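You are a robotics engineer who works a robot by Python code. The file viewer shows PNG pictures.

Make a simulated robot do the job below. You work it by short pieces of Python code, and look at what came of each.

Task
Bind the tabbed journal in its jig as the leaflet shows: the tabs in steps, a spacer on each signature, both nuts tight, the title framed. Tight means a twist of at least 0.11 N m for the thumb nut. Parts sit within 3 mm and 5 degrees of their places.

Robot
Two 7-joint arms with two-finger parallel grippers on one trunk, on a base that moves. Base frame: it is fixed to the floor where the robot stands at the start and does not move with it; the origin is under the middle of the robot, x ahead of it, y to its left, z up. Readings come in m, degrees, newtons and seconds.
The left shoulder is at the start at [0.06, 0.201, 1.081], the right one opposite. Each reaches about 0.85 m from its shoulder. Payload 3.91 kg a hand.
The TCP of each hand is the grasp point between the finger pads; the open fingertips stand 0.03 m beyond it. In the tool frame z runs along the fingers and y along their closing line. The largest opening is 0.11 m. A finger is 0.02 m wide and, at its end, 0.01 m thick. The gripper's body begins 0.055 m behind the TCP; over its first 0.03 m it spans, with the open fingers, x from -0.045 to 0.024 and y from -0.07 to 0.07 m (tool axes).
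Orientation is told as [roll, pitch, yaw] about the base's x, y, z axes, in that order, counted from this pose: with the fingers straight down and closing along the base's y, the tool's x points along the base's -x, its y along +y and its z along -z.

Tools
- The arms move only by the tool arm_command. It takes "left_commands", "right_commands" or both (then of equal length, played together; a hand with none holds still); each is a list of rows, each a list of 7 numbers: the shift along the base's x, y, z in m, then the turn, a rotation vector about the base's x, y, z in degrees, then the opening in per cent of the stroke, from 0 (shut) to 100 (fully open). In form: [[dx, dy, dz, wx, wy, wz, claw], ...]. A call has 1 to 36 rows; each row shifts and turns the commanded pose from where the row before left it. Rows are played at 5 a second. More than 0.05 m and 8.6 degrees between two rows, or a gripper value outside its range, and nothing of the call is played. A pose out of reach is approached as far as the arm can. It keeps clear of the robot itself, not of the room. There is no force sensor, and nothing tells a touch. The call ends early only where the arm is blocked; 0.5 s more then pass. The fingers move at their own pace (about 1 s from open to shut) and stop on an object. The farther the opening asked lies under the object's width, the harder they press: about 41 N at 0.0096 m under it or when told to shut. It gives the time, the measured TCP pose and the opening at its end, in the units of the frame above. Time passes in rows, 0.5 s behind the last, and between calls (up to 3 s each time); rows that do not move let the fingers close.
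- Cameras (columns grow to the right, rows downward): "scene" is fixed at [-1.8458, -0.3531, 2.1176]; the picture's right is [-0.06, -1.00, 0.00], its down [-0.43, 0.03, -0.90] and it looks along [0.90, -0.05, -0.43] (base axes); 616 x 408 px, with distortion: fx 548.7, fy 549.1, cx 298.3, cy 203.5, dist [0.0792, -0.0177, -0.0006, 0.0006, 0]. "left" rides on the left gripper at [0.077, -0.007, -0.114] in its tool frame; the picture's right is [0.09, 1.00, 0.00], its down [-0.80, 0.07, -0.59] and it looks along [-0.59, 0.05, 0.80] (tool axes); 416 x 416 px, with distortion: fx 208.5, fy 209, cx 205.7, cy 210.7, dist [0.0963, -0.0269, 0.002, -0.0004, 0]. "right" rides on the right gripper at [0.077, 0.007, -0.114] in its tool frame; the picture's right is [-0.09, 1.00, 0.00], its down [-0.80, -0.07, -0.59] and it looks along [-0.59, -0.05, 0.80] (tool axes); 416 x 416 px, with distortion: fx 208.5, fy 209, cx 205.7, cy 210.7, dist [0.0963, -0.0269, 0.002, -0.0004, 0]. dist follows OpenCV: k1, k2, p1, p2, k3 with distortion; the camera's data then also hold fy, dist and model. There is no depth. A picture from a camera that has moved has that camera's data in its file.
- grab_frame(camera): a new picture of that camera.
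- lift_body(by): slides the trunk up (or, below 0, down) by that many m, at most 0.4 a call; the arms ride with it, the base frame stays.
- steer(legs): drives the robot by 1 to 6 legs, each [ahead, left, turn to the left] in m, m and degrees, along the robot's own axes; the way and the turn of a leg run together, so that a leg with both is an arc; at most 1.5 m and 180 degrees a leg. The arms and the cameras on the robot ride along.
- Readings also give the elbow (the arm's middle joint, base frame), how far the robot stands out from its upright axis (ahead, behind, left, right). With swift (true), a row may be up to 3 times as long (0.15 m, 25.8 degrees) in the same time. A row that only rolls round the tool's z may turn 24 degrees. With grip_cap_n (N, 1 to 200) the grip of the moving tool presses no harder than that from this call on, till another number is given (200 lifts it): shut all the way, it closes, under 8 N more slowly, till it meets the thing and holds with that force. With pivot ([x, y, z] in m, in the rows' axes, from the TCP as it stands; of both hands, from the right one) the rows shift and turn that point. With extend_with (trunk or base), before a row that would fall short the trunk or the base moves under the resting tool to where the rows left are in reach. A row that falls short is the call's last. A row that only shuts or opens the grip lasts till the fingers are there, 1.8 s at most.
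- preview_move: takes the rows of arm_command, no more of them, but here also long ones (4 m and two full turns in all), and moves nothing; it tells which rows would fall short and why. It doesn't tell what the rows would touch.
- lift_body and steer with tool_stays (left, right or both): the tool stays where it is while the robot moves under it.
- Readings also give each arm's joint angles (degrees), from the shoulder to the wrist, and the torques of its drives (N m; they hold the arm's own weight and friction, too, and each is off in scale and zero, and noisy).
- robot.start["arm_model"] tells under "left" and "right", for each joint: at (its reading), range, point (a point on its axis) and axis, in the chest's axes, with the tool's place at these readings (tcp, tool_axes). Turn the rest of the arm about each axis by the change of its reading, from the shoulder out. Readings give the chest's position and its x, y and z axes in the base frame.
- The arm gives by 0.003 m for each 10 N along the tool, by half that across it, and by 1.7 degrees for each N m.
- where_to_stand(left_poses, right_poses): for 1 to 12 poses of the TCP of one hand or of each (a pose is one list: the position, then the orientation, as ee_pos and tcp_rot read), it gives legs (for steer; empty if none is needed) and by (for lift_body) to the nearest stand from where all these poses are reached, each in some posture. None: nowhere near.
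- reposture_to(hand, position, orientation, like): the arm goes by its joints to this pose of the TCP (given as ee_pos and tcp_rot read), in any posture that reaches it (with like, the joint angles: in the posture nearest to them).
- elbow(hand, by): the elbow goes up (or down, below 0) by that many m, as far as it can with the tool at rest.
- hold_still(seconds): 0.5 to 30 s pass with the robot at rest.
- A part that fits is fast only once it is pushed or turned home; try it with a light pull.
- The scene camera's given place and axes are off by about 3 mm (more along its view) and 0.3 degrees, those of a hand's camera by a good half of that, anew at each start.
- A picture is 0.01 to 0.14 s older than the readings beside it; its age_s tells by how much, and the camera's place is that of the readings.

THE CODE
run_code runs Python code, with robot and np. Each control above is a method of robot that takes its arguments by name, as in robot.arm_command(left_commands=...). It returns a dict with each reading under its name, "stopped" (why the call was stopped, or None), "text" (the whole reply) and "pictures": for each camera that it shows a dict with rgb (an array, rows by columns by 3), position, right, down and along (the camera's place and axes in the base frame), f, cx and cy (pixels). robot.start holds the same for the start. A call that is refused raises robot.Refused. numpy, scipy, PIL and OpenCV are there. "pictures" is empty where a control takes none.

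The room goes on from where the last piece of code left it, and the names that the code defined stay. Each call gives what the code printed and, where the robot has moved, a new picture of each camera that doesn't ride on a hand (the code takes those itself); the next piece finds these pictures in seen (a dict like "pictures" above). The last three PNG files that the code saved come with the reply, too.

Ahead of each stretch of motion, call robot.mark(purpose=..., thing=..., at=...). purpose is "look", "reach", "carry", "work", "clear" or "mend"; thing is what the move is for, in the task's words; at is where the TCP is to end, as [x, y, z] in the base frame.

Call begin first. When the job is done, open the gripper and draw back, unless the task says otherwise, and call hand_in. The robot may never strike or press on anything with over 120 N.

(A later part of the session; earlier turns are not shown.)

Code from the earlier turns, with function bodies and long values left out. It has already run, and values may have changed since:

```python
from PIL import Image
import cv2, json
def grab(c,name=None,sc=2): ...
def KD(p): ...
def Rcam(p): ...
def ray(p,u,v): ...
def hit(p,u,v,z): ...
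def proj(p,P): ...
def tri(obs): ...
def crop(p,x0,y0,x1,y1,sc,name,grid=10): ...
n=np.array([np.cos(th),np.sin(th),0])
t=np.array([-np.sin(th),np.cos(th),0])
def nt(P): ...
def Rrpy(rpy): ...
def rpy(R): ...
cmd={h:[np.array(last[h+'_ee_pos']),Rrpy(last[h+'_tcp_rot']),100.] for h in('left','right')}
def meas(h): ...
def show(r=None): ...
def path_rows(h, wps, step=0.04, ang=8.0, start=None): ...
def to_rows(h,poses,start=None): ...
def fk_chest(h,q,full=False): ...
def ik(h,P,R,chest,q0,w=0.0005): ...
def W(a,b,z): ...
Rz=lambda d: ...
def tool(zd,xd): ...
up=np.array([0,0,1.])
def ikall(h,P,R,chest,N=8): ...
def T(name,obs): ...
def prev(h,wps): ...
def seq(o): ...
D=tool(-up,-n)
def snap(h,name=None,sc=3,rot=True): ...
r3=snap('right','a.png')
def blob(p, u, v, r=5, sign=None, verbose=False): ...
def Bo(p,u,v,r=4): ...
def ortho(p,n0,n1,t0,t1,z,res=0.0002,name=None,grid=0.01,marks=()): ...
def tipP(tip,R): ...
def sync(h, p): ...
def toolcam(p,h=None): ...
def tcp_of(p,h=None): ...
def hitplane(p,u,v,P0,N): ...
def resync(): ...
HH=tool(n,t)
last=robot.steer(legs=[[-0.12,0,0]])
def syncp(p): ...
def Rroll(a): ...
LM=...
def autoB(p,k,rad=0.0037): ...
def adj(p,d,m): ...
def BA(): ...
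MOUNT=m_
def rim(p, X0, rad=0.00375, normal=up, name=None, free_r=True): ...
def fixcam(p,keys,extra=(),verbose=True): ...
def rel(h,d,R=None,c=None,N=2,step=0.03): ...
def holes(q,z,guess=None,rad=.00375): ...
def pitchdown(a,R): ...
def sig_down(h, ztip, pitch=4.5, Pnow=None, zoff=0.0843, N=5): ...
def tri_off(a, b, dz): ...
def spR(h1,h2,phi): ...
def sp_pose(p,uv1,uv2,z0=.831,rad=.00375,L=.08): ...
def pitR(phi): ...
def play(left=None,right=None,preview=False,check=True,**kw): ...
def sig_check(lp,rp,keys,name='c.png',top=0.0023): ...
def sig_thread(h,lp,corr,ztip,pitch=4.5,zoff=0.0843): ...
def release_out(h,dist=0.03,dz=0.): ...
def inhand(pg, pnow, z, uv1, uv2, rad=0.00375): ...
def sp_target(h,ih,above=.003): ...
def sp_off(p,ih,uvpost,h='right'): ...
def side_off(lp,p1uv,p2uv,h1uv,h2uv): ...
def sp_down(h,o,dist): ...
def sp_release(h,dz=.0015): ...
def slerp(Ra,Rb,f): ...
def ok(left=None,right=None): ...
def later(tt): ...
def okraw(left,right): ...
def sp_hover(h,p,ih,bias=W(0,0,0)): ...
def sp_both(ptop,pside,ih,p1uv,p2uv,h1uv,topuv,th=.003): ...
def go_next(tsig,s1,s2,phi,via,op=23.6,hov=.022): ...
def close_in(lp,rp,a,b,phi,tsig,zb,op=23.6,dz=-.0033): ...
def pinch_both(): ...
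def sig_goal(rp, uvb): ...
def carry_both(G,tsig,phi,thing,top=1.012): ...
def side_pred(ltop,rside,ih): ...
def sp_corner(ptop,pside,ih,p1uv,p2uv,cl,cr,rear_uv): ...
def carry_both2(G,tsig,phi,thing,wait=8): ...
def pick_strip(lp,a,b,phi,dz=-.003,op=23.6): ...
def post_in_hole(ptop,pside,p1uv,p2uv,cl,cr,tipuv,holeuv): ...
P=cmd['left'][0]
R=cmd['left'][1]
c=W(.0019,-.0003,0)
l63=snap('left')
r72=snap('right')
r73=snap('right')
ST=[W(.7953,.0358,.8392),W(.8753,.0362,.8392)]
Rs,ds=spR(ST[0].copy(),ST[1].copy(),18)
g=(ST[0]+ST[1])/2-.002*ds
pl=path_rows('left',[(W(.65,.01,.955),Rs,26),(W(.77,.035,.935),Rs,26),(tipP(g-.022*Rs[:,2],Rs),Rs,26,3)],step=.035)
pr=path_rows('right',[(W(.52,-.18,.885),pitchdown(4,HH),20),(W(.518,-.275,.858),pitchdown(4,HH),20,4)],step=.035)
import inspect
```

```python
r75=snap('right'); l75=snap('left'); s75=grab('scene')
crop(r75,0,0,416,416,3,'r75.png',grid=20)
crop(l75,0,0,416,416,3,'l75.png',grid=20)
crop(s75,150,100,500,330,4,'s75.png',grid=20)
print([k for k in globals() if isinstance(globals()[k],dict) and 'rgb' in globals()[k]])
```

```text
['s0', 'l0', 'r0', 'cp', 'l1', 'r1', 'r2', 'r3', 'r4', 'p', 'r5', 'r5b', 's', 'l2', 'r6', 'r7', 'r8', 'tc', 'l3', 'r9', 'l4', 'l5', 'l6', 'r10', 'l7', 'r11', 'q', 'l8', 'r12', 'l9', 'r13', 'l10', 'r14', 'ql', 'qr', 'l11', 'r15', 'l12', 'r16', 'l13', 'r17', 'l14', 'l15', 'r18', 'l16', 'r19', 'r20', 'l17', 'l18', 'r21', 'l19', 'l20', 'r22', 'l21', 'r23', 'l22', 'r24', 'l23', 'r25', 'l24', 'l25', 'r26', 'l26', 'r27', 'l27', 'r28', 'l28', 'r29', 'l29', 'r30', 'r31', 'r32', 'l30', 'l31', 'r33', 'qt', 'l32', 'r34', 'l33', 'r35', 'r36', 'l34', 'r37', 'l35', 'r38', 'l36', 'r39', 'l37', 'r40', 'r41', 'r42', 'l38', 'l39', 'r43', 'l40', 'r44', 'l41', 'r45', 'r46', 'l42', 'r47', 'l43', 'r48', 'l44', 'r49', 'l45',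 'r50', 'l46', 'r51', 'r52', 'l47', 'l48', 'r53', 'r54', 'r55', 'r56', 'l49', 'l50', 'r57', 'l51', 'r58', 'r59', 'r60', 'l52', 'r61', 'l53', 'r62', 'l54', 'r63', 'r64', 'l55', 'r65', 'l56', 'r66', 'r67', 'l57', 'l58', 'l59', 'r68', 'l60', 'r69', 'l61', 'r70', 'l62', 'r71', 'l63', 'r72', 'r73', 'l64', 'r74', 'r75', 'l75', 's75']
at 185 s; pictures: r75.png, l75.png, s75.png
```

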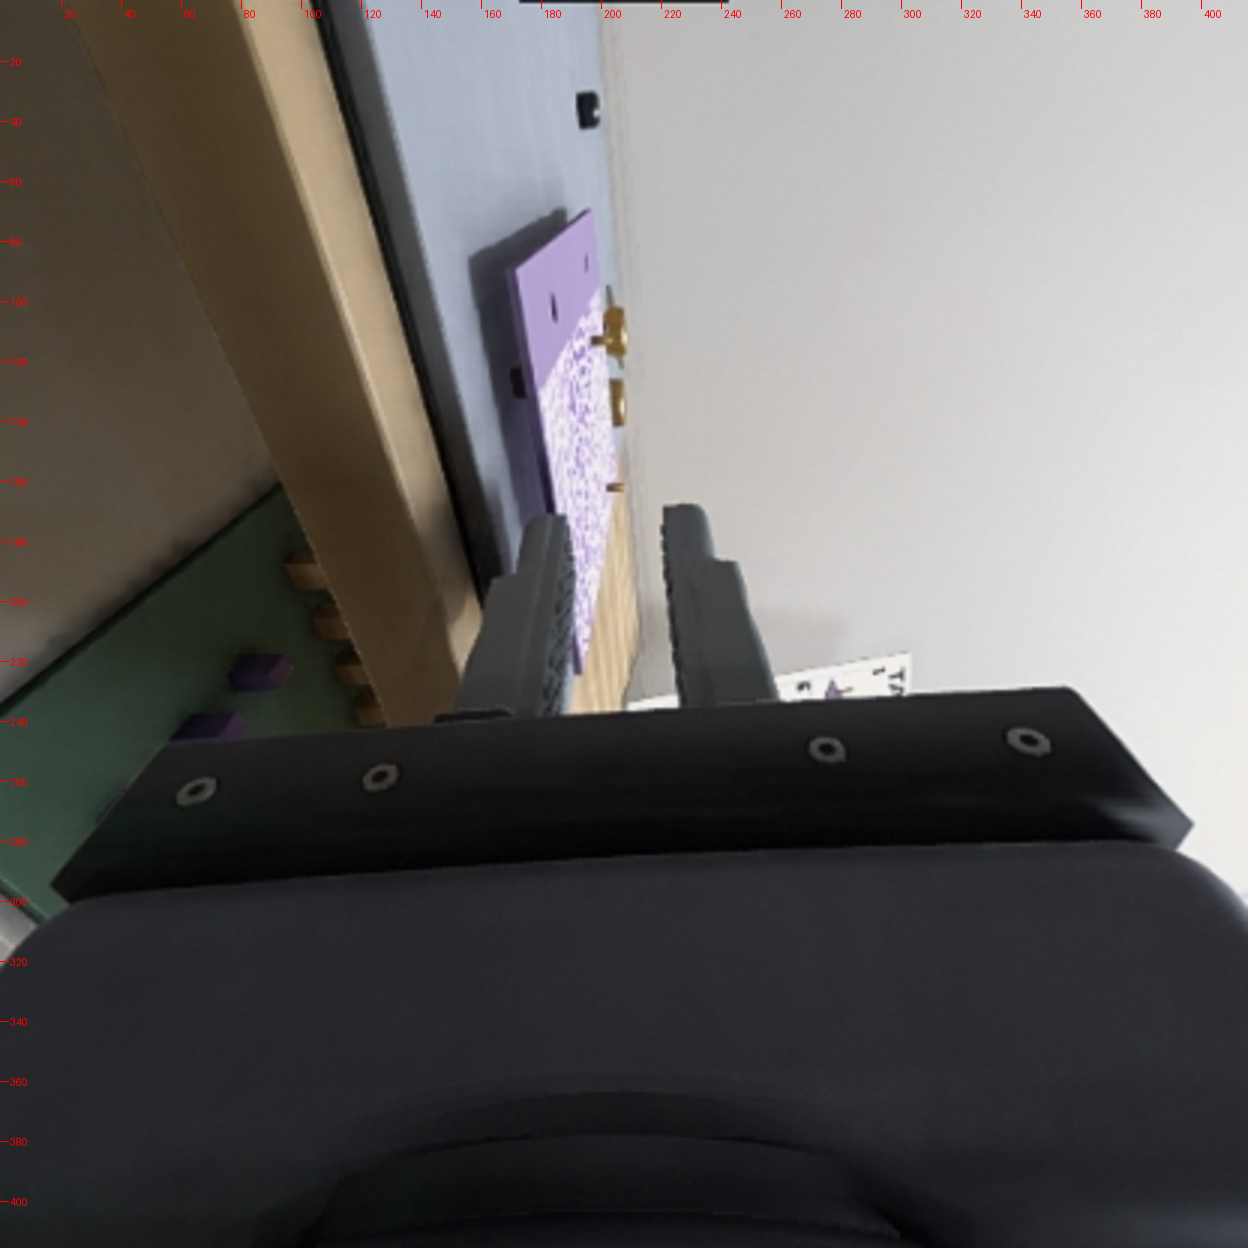

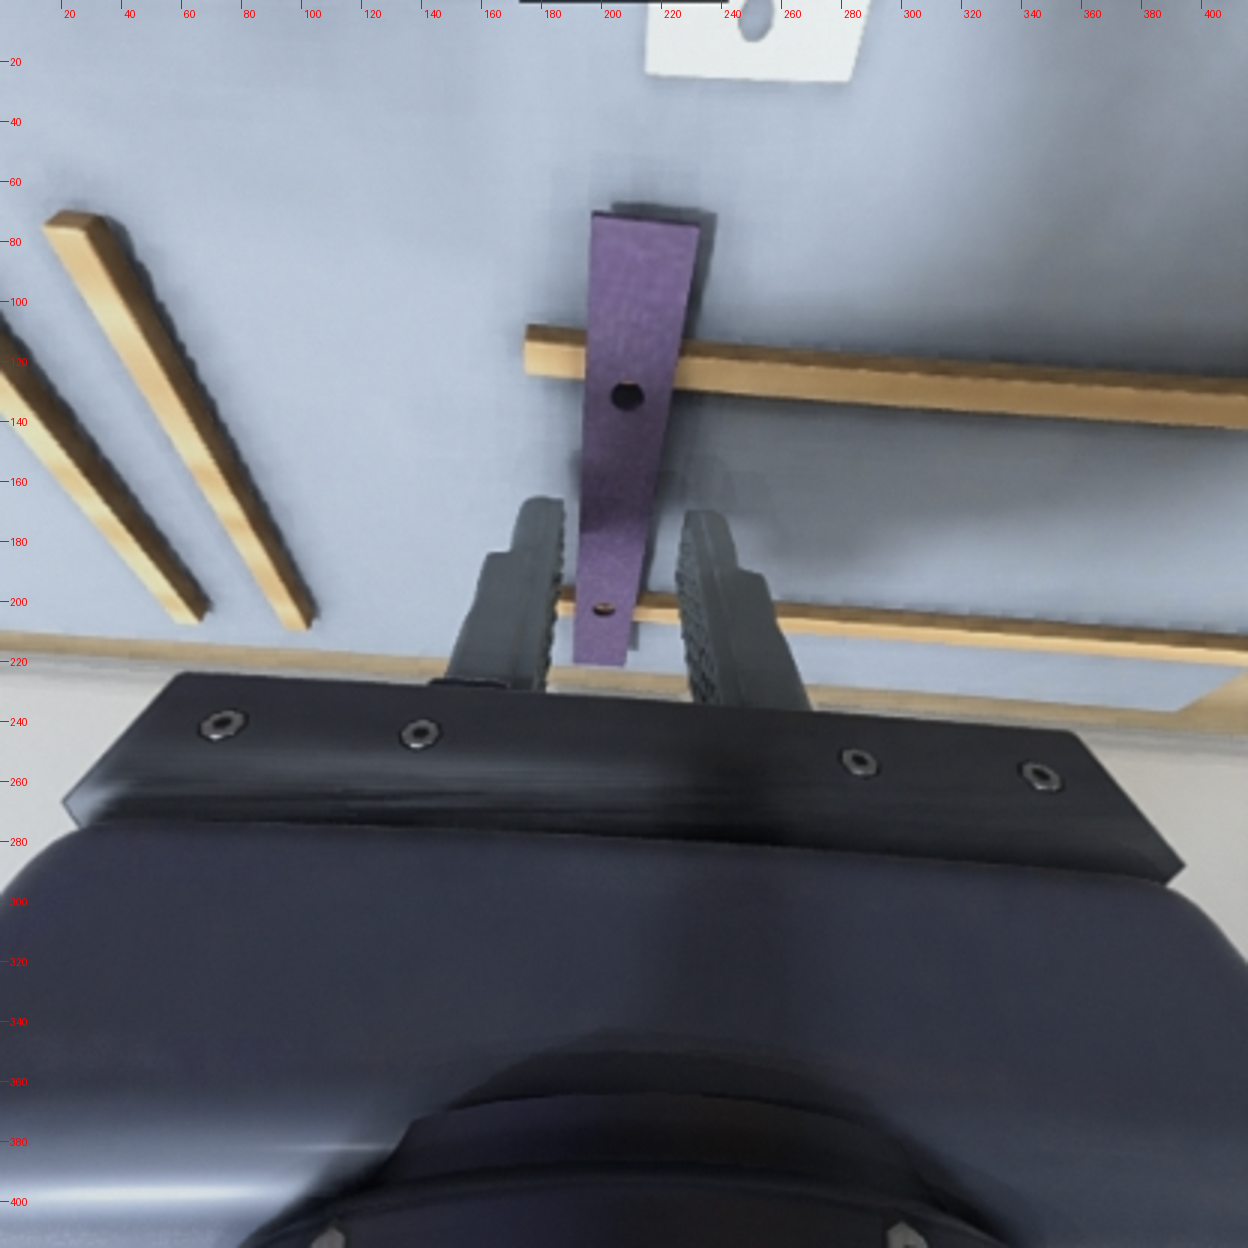

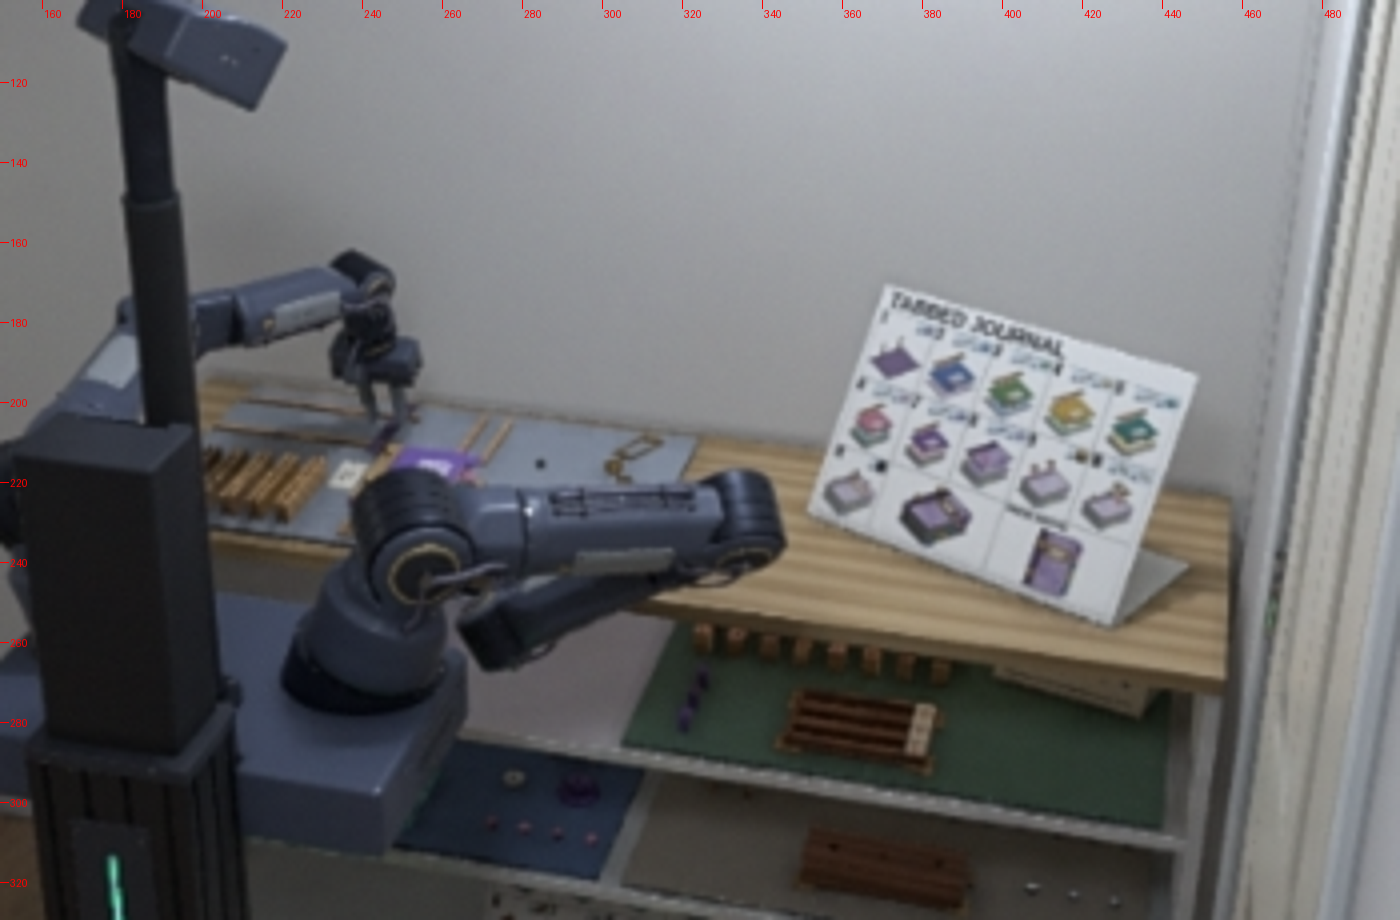

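```python
im=np.rot90(r75['rgb'][20:240,130:225],1)
Image.fromarray(im).resize((im.shape[1]*7,im.shape[0]*7),Image.BICUBIC).save('a.png')
# list of views that see the cover centre
best=[]
for k,v in list(globals().items()):
    if isinstance(v,dict) and 'rgb' in v and v.get('hand') and k[0] in 'lr' and k[1:].isdigit():
        X=W(.67,-.285,.845); c=(X-np.array(v['position']))@Rcam(v).T
        if c[2]>0:
            uv=proj(v,X)[0]
            if 0<uv[0]<416 and 0<uv[1]<235: best.append((round(np.linalg.norm(c),3),k,uv.round(),np.round(nt(np.array(v['position'])),3)))
for b in sorted(best,key=lambda x:x[0]): print(b)
```

```text
(np.float64(0.254), 'r3', array([207., 111.]), array([ 0.62 , -0.283,  1.094]))
(np.float64(0.279), 'r74', array([205., 140.]), array([ 0.406, -0.199,  0.874]))
(np.float64(0.279), 'r75', array([205., 140.]), array([ 0.406, -0.199,  0.874]))
(np.float64(0.284), 'r9', array([108., 112.]), array([ 0.625, -0.173,  1.102]))
(np.float64(0.306), 'l53', array([39., 74.]), array([ 0.568, -0.123,  1.084]))
(np.float64(0.306), 'l54', array([39., 74.]), array([ 0.568, -0.123,  1.084]))
(np.float64(0.306), 'l55', array([40., 74.]), array([ 0.568, -0.123,  1.084]))
(np.float64(0.306), 'l56', array([39., 74.]), array([ 0.568, -0.123,  1.084]))
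(np.float64(0.307), 'l52', array([42., 74.]), array([ 0.568, -0.123,  1.086]))
(np.float64(0.308), 'l45', array([16., 65.]), array([ 0.564, -0.108,  1.073]))
(np.float64(0.308), 'l46', array([16., 66.]), array([ 0.564, -0.107,  1.073]))
(np.float64(0.309), 'l47', array([17., 67.]), array([ 0.563, -0.108,  1.074]))
(np.float64(0.309), 'l48', array([17., 66.]), array([ 0.563, -0.107,  1.074]))
(np.float64(0.309), 'l49', array([17., 67.]), array([ 0.563, -0.107,  1.074]))
(np.float64(0.311), 'l28', array([17., 76.]), array([ 0.569, -0.105,  1.078]))
(np.float64(0.311), 'l29', array([17., 76.]), array([ 0.569, -0.105,  1.078]))
(np.float64(0.311), 'l30', array([17., 76.]), array([ 0.569, -0.105,  1.078]))
(np.float64(0.311), 'l37', array([17., 68.]), array([ 0.565, -0.107,  1.078]))
(np.float64(0.312), 'l38', array([17., 68.]), array([ 0.565, -0.107,  1.078]))
(np.float64(0.313), 'r4', array([ 38., 113.]), array([ 0.631, -0.101,  1.095]))
(np.float64(0.318), 'r21', array([ 42., 126.]), array([ 0.582, -0.098,  1.087]))
(np.float64(0.318), 'r22', array([ 41., 126.]), array([ 0.583, -0.099,  1.087]))
(np.float64(0.322), 'r10', array([ 50., 141.]), array([ 0.6  , -0.098,  1.098]))
(np.float64(0.322), 'r11', array([ 51., 141.]), array([ 0.6  , -0.098,  1.098]))
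(np.float64(0.322), 'r12', array([ 52., 143.]), array([ 0.598, -0.099,  1.098]))
(np.float64(0.322), 'r13', array([ 52., 143.]), array([ 0.598, -0.099,  1.098]))
(np.float64(0.322), 'r14', array([ 52., 143.]), array([ 0.598, -0.099,  1.098]))
(np.float64(0.469), 'r1', array([265., 167.]), array([ 0.472, -0.393,  1.257]))
(np.float64(0.512), 'r0', array([156., 204.]), array([ 0.368, -0.237,  1.256]))
at 185 s; pictures: a.png
```

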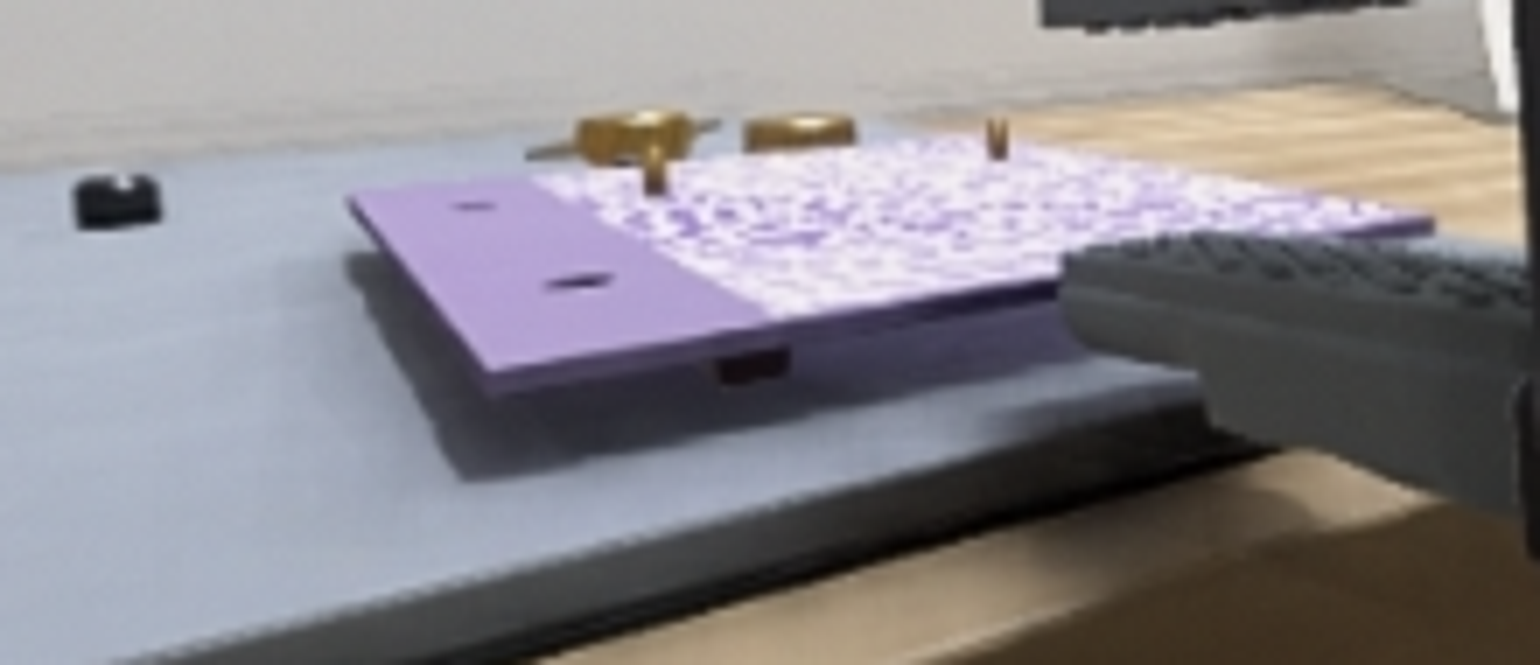

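```python
ortho(r3,.53,.95,-.40,-.15,.8405,res=.0003,name='a.png')
crop(r3,120,0,300,220,6,'b.png',grid=10)
print(LM['c1'],nt(LM['c1']),nt(LM['c2']))
# r75 pixel positions (from the rotated zoom): x'=row-20 , y'=(224-col)
def unrot(X,Y): return (225-Y/7-.5, 20+X/7-.5)
for nm,(X,Y) in dict(pin1top=(654,146),pin1bot=(654,195),pin2top=(997,120),pin2bot=(997,158),cornerNL=(492,377),cornerNLb=(492,392),cornerFL=(350,198),cornerNR=(1432,217),h1=(578,281),h2=(474,206),railL=(718,384),railR=(789,374)).items():
    uv=unrot(X,Y); print(nm,np.round(uv,1),nt(hit(r75,*uv,.8405)),nt(hit(r75,*uv,.8295)))
```

```text
[ 0.4941 -0.4104  0.8405] [ 0.5996 -0.2303  0.8405] [ 0.6795 -0.2304  0.8405]
pin1top [203.6 112.9] [ 0.7268 -0.2668  0.8405] [ 0.8322 -0.2889  0.8295]
pin1bot [196.6 112.9] [ 0.6535 -0.2508  0.8405] [ 0.7348 -0.2677  0.8295]
pin2top [207.4 161.9] [ 0.7178 -0.3356  0.8405] [ 0.8203 -0.3803  0.8295]
pin2bot [201.9 161.9] [ 0.6537 -0.3071  0.8405] [ 0.7351 -0.3426  0.8295]
cornerNL [170.6  89.8] [ 0.5493 -0.2157  0.8405] [ 0.5965 -0.2212  0.8295]
cornerNLb [168.5  89.8] [ 0.544  -0.215   0.8405] [ 0.5894 -0.2202  0.8295]
cornerFL [196.2  69.5] [ 0.6882 -0.2153  0.8405] [ 0.781  -0.2205  0.8295]
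cornerNR [193.5 224.1] [ 0.5505 -0.3222  0.8405] [ 0.598  -0.3625  0.8295]
h1 [184.4 102.1] [ 0.5887 -0.229   0.8405] [ 0.6488 -0.2388  0.8295]
h2 [195.1  87.2] [ 0.6628 -0.2284  0.8405] [ 0.7472 -0.238   0.8295]
railL [169.6 122.1] [ 0.533  -0.2294  0.8405] [ 0.5748 -0.2393  0.8295]
railR [171.1 132.2] [ 0.5319 -0.2347  0.8405] [ 0.5733 -0.2463  0.8295]
at 185 s; pictures: a.png, b.png
```

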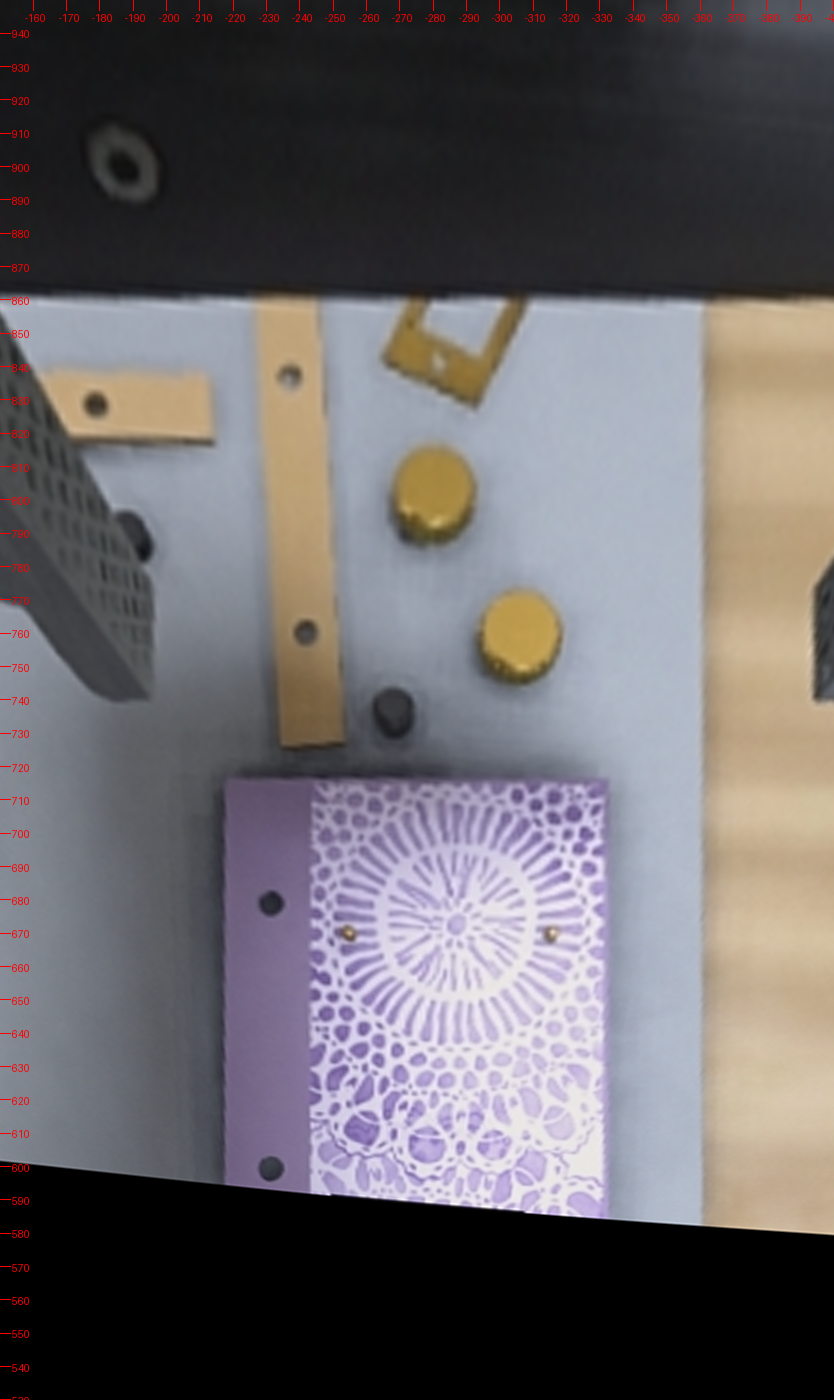

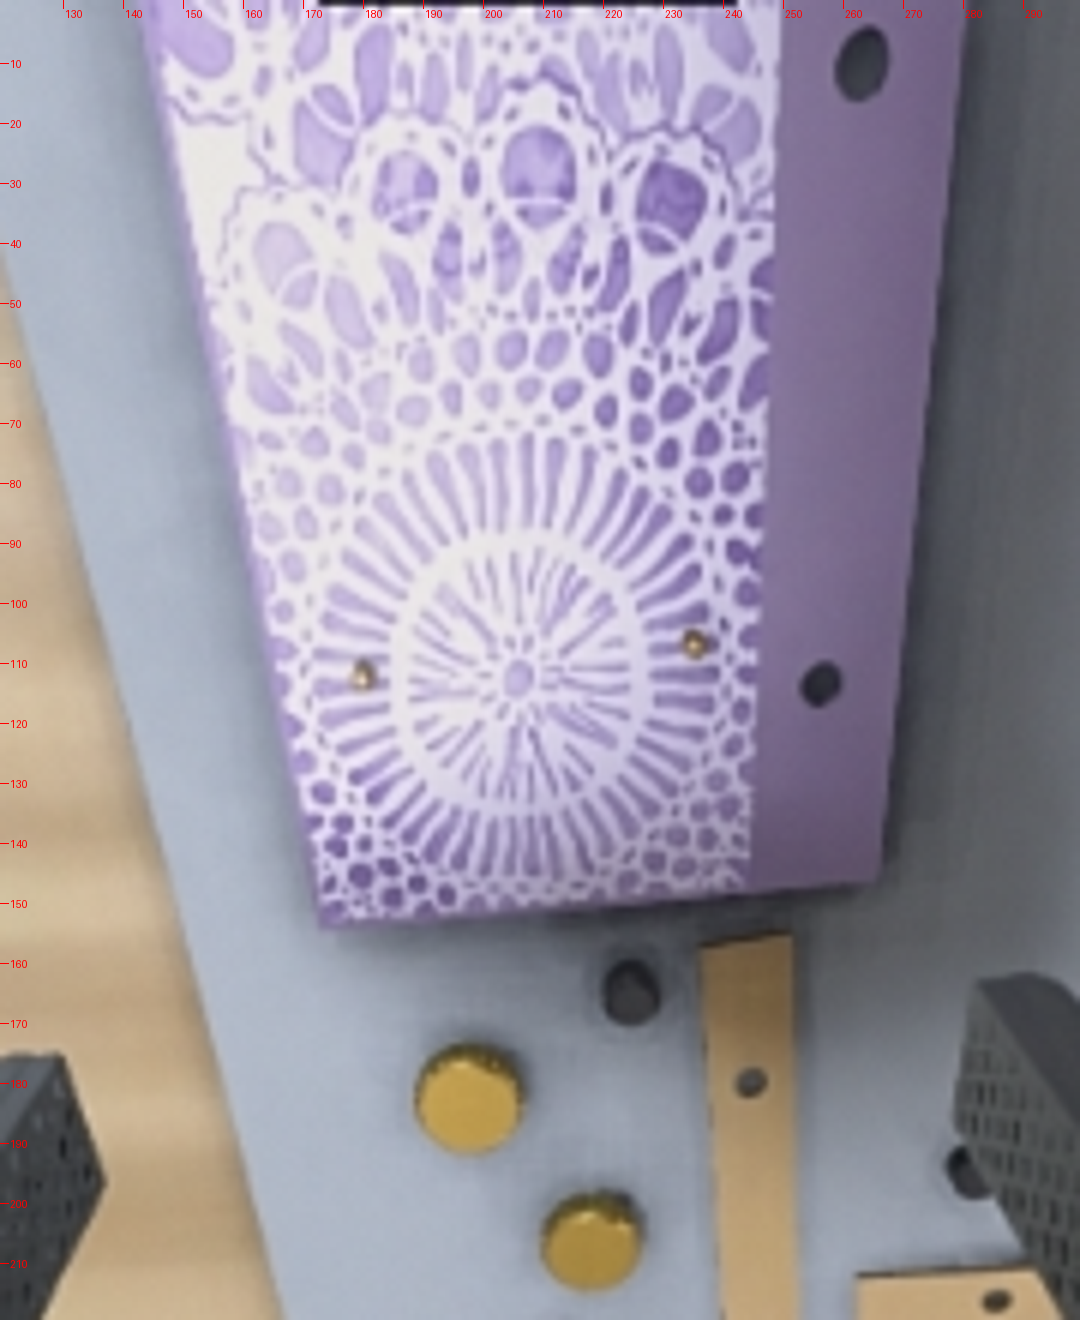

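```python
print([j['range'] for j in robot.start['arm_model']['right']['joints']] if 'joints' in robot.start['arm_model']['right'] else robot.start['arm_model']['right'])
print(np.round(D,3),np.round(pitR(0),3),MOUNT)
print(last['text'][:2500])
```

```text
{'at': [24.05, -3.21, 14.15, 99.48, -19.19, 80.57, -7.16], 'range': [[-129.0, 129.0], [-84.0, 118.0], [-147.0, 147.0], [2.0, 152.0], [-164.0, 164.0], [-115.0, 115.0], [-172.0, 172.0]], 'point': [[0.0589, -0.1462, -0.1509], [0.0587, -0.2014, 0.0003], [0.0534, -0.2339, 0.0962], [0.0411, -0.3099, 0.3199], [0.1388, -0.3222, 0.3037], [0.3465, -0.3486, 0.2693], [0.3466, -0.3486, 0.1993]], 'axis': [[0.0011, 0.3429, -0.9394], [0.4071, 0.8579, 0.3136], [-0.0522, -0.3209, 0.9457], [0.1719, 0.9299, 0.3251], [0.9789, -0.1242, -0.1623], [0.126, 0.992, 0.0008], [0.0017, 0.0005, -1.0]], 'slides': [False, False, False, False, False, False, False], 'tcp': [0.3468, -0.3485, 0.0643], 'tool_axes': [[-1.0, 0.0014, -0.0017], [0.0014, 1.0, 0.0005], [0.0017, 0.0005, -1.0]]}
[[-0.947  0.321 -0.   ]
 [ 0.321  0.947 -0.   ]
 [ 0.    -0.    -1.   ]] [[-0.947  0.321  0.   ]
 [ 0.321  0.947 -0.   ]
 [ 0.     0.    -1.   ]] {'left': array([-2.0639, -0.392 ,  0.2893, -0.1399, -0.2644,  0.9983]), 'right': array([ 0.5963,  0.1564, -1.1165,  1.3189, -1.1736, -1.124 ])}
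clock: 185.0
left_ee_pos: [0.7852, -0.2274, 0.8834]
left_tcp_rot: [0.0, -17.8, -18.6]
left_opening: 0.0291
left_joint angles: [3.8, 84.5, 56.8, 34.1, 94.2, -70.2, -150.1]
left_joint torques: [-6.78, -21.63, 4.08, -1.58, -0.15, 0.33, 0.08]
left_elbow: [0.508, 0.0197, 1.1008]
right_ee_pos: [0.4019, -0.4289, 0.8597]
right_tcp_rot: [85.6, 0.1, -108.8]
right_opening: 0.0223
right_joint angles: [57.6, 78.8, 24.4, 131.5, -43.1, -88.7, 33.0]
right_joint torques: [-3.27, -11.42, 3.87, 3.45, -0.9, -0.63, 0.1]
right_elbow: [0.1296, -0.6129, 1.044]
left joints allow a turn about the tool's z of: [20.0, -320.0]
right joints allow a turn about the tool's z of: [140.0, -320.0]
trunk travel left (down, up): [-0.525, 0.065]
robot x, y, heading: [0.0626, -0.0724, -18.9]
stands out: [0.761, 0.287, 0.307, 0.564]
chest position: [0.062, -0.0739, 1.0788]
chest axes: [[0.9463, -0.3233, -0.0025], [0.3233, 0.9463, 0.0007], [0.0021, -0.0014, 1.0]]
at 185 s; pictures: none, as the robot has not moved
```

```python
q3=fixcam(r3,'c1 c2')
for nm,uv in (('pinL',(235.0,106.4)),('pinR',(179.5,111.7))): print(nm,nt(hit(q3,*uv,.8465)))
PL=hit(q3,235.0,106.4,.8465);PR=hit(q3,179.5,111.7,.8465);print(np.linalg.norm(PL-PR))
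def handpts(P,R,op=.08):
    pts=[[x,y,z] for x in(-.045,.024) for y in(-.07,.07) for z in(-.055,-.085)]+[[x,y,.03] for x in(-.01,.01) for y in(-op/2-.01,op/2+.01)]+[[x,y,z] for x in(.06,.1) for y in(-.03,.03) for z in(-.1,-.135)]
    return P+np.array(pts)@R.T
def minz(rows,op=.08):
    m=9
    for P,R,c in rows:
        X=handpts(P,R,op); k=(X@n)>.51
        if k.any(): m=min(m,X[k,2].min())
    return round(m,3)
R0=cmd['right'][1]
hov=W(.674,-.285,.8405+.03+.03)
for nm,wps in dict(
  direct=[(W(.51,-.275,.90),slerp(R0,D,.1),None),(W(.56,-.28,.95),slerp(R0,D,.55),72),(W(.65,-.285,.935),D,72),(hov,D,72)],
  via=[(W(.51,-.275,.90),slerp(R0,Rz(35)@pitR(60),.2),None),(W(.56,-.28,.95),Rz(35)@pitR(50),72),(W(.65,-.285,.935),D,72),(hov,D,72)]).items():
    rows=path_rows('right',wps); print(nm,len(rows),minz(rows))
    r=play(right=rows,preview=True)
```

```text
fix [ 0.1 -0.3 -0.   0.5  0.2  0.3] res [ 0.   0.  -0.1  0. ]
pinL [ 0.6688 -0.2547  0.8465]
pinR [ 0.6685 -0.3146  0.8465]
0.05986604390839933
direct 18 0.825
every row is in reach
via 25 0.819
every row is in reach
at 185 s; pictures: scene
```

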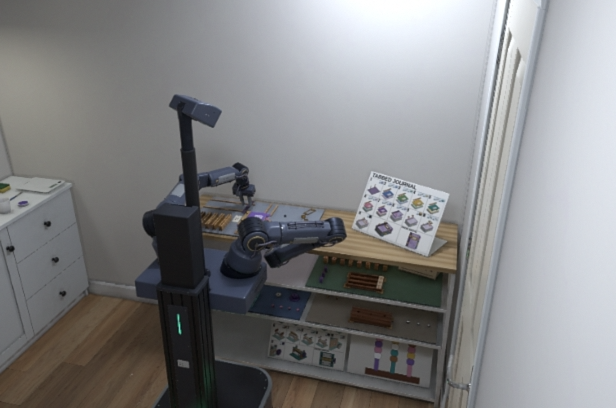

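```python
def minz(rows):
    m=9
    for P,R,c in rows:
        X=handpts(P,R,c*.0011); k=(X@n)>.51
        if k.any(): m=min(m,X[k,2].min())
    return round(m,3)
hov=W(.6727,-.2847,.8405+.03+.022)
wps=[(W(.51,-.275,.90),slerp(R0,D,.1),None),(W(.56,-.28,.95),slerp(R0,D,.55),70),(W(.655,-.285,.925),D,70),(hov,D,70,2)]
rows=path_rows('right',wps); print(len(rows),minz(rows))
a,b=sp_pose(l75,(208.7,131.5),(200.8,202.5),z0=.8392); print(nt(a),nt(b))
syncp(l75); Rs,ds=spR(a.copy(),b.copy(),18); g=(a+b)/2-.002*ds; g[2]=a[2]-.003
lrows=path_rows('left',[(tipP(g-.009*Rs[:,2],Rs),Rs,26,3),(tipP(g,Rs),Rs,26,3)])
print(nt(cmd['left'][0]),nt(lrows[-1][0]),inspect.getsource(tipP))
print('strip width',np.linalg.norm(hit(l75,194,131,a[2])-hit(l75,224.5,133,a[2])))
```

```text
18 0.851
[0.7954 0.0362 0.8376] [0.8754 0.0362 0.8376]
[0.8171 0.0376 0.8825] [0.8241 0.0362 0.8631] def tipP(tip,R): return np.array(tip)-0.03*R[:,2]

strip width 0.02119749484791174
at 185 s; pictures: none, as the robot has not moved
```

```python
g[2]=.8355
lrows=path_rows('left',[(tipP(g-.009*Rs[:,2],Rs),Rs,26,3),(tipP(g,Rs),Rs,26,3)])
lrows=lrows+[(lrows[-1][0],Rs,26)]*2+[(lrows[-1][0],Rs,0)]*10
robot.mark(purpose='reach',thing='front cover and spine strip',at=hov.round(3).tolist())
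play(left=lrows,right=rows,grip_cap_n=30)
l76=snap('left'); r76=snap('right')
crop(l76,120,40,300,245,5,'a.png'); crop(r76,60,0,360,250,4,'b.png',grid=20)
```

```text
t 189.0 stopped None
left [ 0.7922 -0.2312  0.8651] [0.2, -17.9, -18.7] open 0.0188 err mm [-0.  -1.3  1.1] deg [  50.9  -100.8   -63.53] 
   q [2.5, 87.2, 56.6, 29.8, 94.0, -68.8, -152.1] tq [-7.14, -21.98, 3.56, -1.56, -0.16, 0.27, 0.13]
right [ 0.5456 -0.4865  0.893 ] [0.0, 0.1, -19.0] open 0.0771 err mm [-0.3 -1.2  0.5] deg [ 28.19 -93.47 -85.35] 
   q [11.2, 54.1, 15.8, 70.3, -38.0, 61.8, 18.3] tq [-6.0, -17.45, 3.36, -4.18, -0.01, -0.03, 0.13]
at 189 s; pictures: scene, a.png, b.png
```

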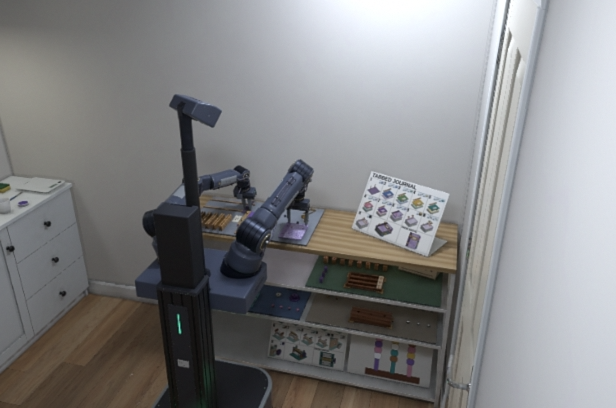

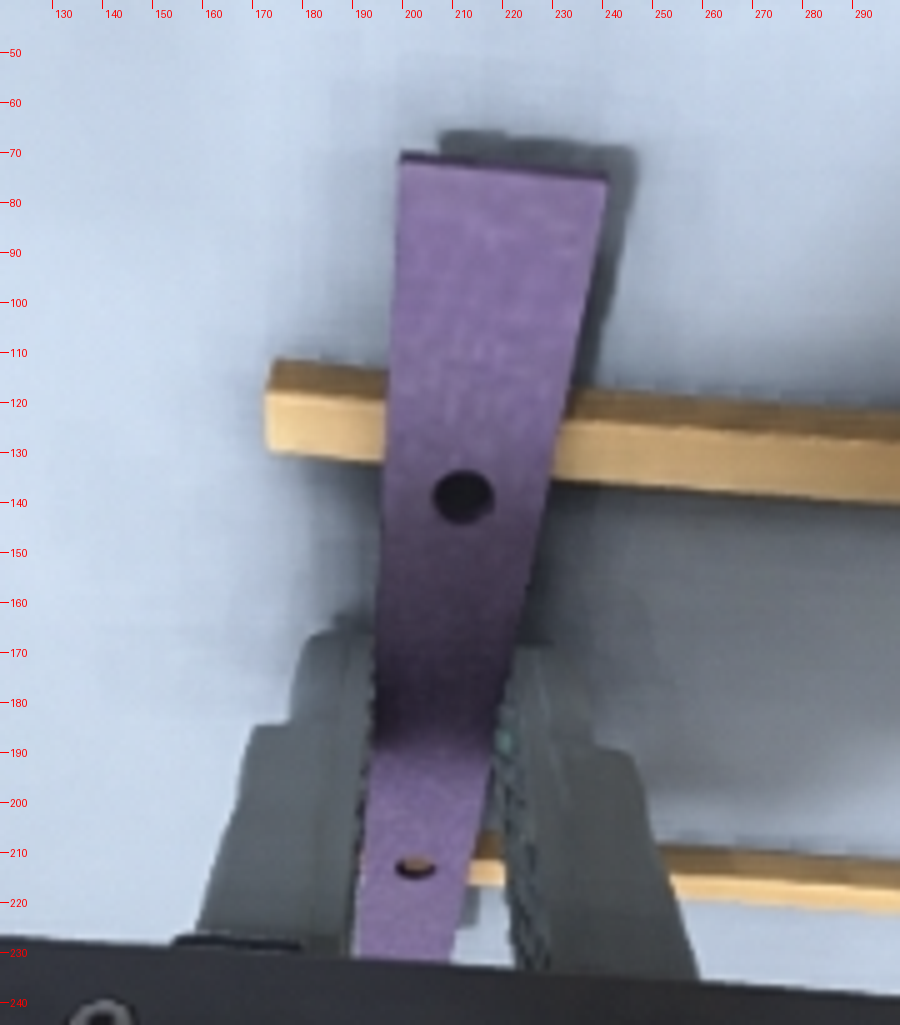

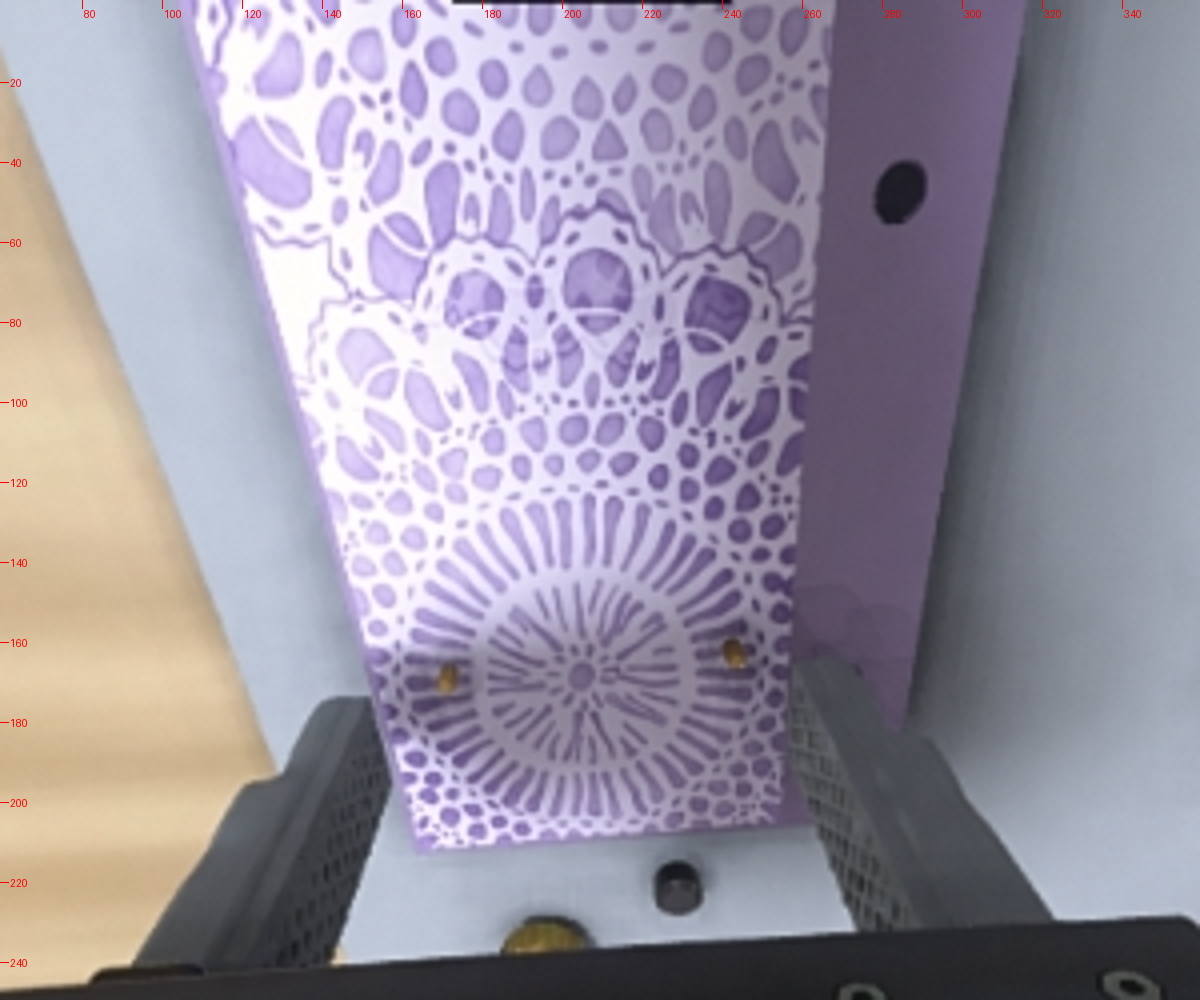

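```python
a,b=sp_pose(l76,(212,139),(202.5,213),z0=.838); print(nt(a),nt(b),tcp_of(l76)[0][2]-a[2]); stA,stB=a,b
from scipy.optimize import least_squares
def grey(p,s=.6): return cv2.GaussianBlur(p['rgb'].astype('f4')[...,1],(0,0),s)
def samp(im,uv):
    uv=uv.astype('f4'); return cv2.remap(im,uv[:,:1],uv[:,1:],cv2.INTER_CUBIC,borderMode=cv2.BORDER_REPLICATE)[:,0]
NN,TT=np.meshgrid(np.arange(.600,.705,.0007),np.arange(-.325,-.247,.0007),indexing='ij')
CP=NN.reshape(-1,1)*n+TT.reshape(-1,1)*t+.8405*up
k=np.ones(len(CP),bool)
for P_ in(PL,PR): k&=np.linalg.norm((CP-P_)[:,:2],axis=1)>.008
CP=CP[k]
def hp(im): return im-cv2.GaussianBlur(im,(0,0),5)
def fitcover(p,X,ref,x0=np.zeros(6),ss=(2.5,1.4,.7)):
    # pose correction of p (mm, mrad) so that the points X show the reference texture
    x=x0.copy()
    for s in ss:
        a_=samp(hp(grey(ref[0],s*.75)),proj(ref[0],ref[1])); a_=(a_-a_.mean())/a_.std(); im=hp(grey(p,s))
        def f(d):
            b_=samp(im,proj(adj(p,d,np.zeros(6)),X)); return (b_-b_.mean())/b_.std()-a_
        r=least_squares(f,x,diff_step=None,x_scale=1,jac=lambda d:np.array([(f(d+e*.15)-f(d-e*.15))/.3 for e in np.eye(6)]).T,max_nfev=30); x=r.x
    print('fit',x.round(2),'corr',round(1-(r.fun**2).mean()/2,3)); return adj(p,x,np.zeros(6))
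q76=fitcover(r76,CP,(q3,CP))
print('cam',nt(q76['position']),'raw',nt(np.array(r76['position'])),'tcp raw',nt(tcp_of(r76)[0]),'tcp fit',nt(tcp_of(q76)[0]),rpy(tcp_of(q76)[1]))
print('c1',proj(q76,LM['c1']),blob(r76,284,47,10))
crop(r76,160,150,270,180,12,'a.png',grid=5)
ortho(q76,.65,.72,-.34,-.21,.8405,res=.0001,name='b.png')
```

```text
[0.7954 0.0368 0.8401] [0.8754 0.0366 0.8401] 0.02644548211775899
fit [ 0.07  0.86  1.31 -1.03  1.14 -1.68] corr 0.95
cam [ 0.5956 -0.2787  1.0068] raw [ 0.5958 -0.2795  1.0055] tcp raw [ 0.6728 -0.287   0.8916] tcp fit [ 0.6727 -0.2859  0.8929] [-86.1532  -0.1451  89.5804]
c1 [[284.6792  47.5246]] (np.float64(284.54711857756524), np.float64(47.57471125133303))
at 189 s; pictures: a.png, b.png
```

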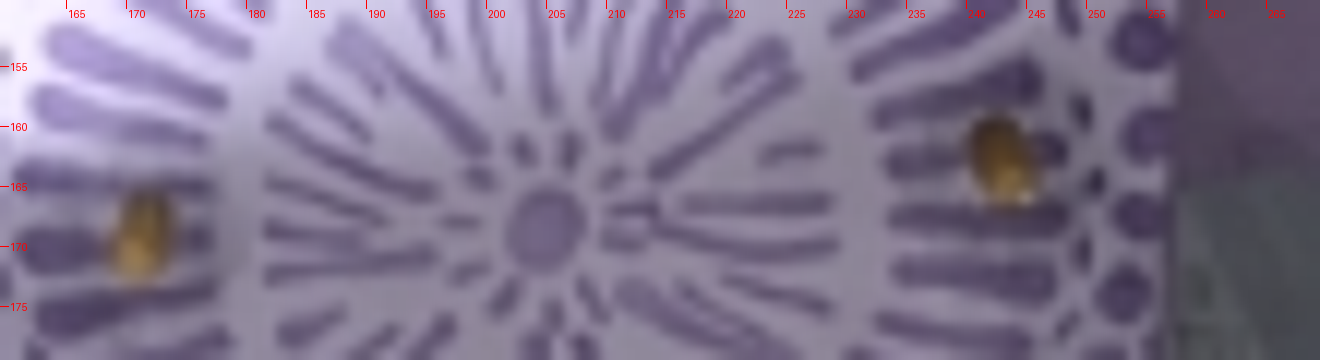

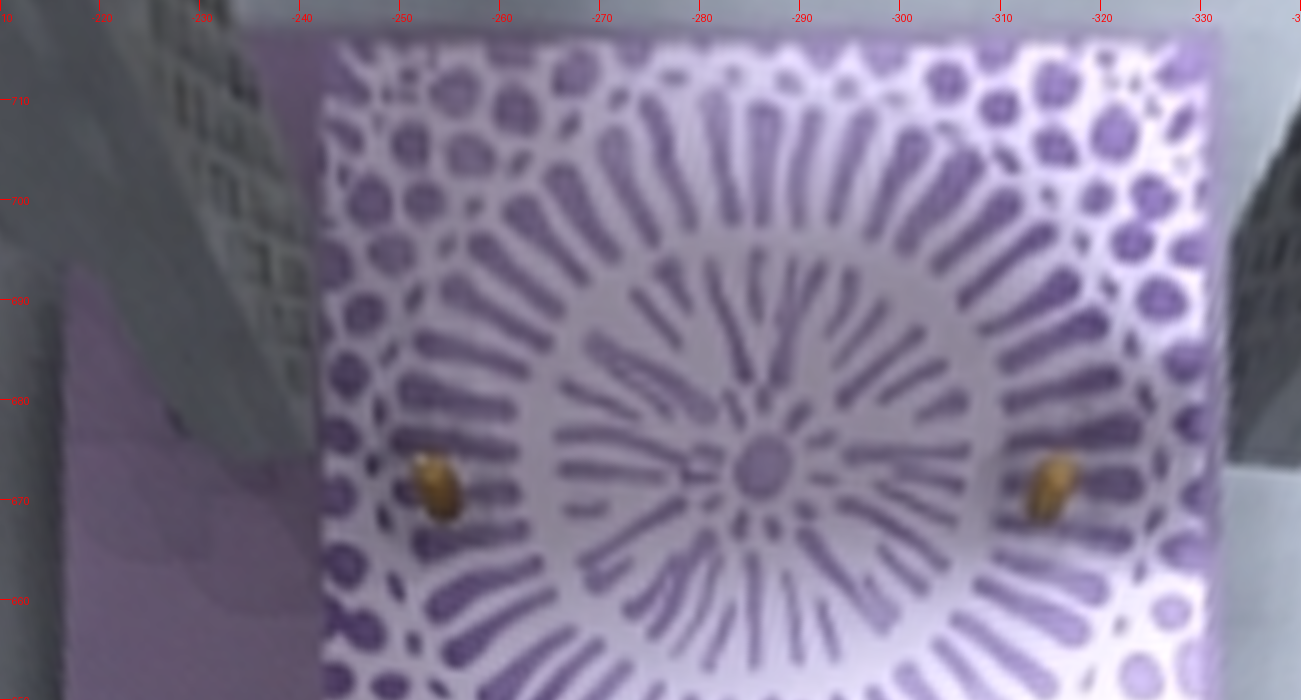

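```python
syncp(r76); syncp(l76)
Pf,Rf=tcp_of(q76); dR=D@Rf.T
tg=cmd['right'][0]+(W(.6735,-.2844,.8715)-Pf); Rg=dR@cmd['right'][1]
rr=path_rows('right',[(tg+up*.008,Rg,66,3),(tg+up*.002,Rg,66,2),(tg,Rg,66,2)])
Rs=cmd['left'][1]
lw=W(.63,.10,.955)
lr=path_rows('left',[(cmd['left'][0]+up*.012,Rs,0,2),(W(.79,.045,.925),Rs,0),(lw,pitR(18),0)])
print(len(rr),len(lr))
robot.mark(purpose='reach',thing='front cover',at=tg.round(3).tolist())
play(left=lr,right=rr)
l77=snap('left'); r77=snap('right')
q77=fitcover(r77,CP[(CP@n<.66)],(q3,CP[(CP@n<.66)]))
print('tcp raw',nt(tcp_of(r77)[0]),'tcp fit',nt(tcp_of(q77)[0]),rpy(tcp_of(q77)[1]))
crop(l77,0,0,416,250,3,'a.png',grid=20); crop(r77,100,0,340,250,4,'b.png',grid=20)
```

```text
7 9
t 191.3 stopped None
left [ 0.6261 -0.1072  0.9519] [0.2, -17.9, -18.7] open 0.0188 err mm [-2.7  0.1 -3.1] deg [  50.9  -100.81  -63.52] 
   q [30.9, 57.5, 64.2, 97.1, 94.4, -70.8, -121.0] tq [-4.85, -15.36, 6.21, -2.57, -0.37, 0.18, 0.1]
right [ 0.5478 -0.4844  0.8718] [-0.5, 0.1, -18.6] open 0.0732 err mm [1.3 2.  1.7] deg [ 28.   -93.57 -84.56] 
   q [11.1, 56.4, 14.9, 70.1, -38.9, 59.8, 18.6] tq [-6.34, -17.25, 3.23, -3.96, -0.02, -0.03, 0.12]
fit [-0.62  0.83  1.14 -1.63 -0.11  0.96] corr 0.948
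tcp raw [ 0.6744 -0.2845  0.8711] tcp fit [ 0.6735 -0.2838  0.8722] [-85.8962   0.2826  90.0912]
at 191 s; pictures: scene, a.png, b.png
```

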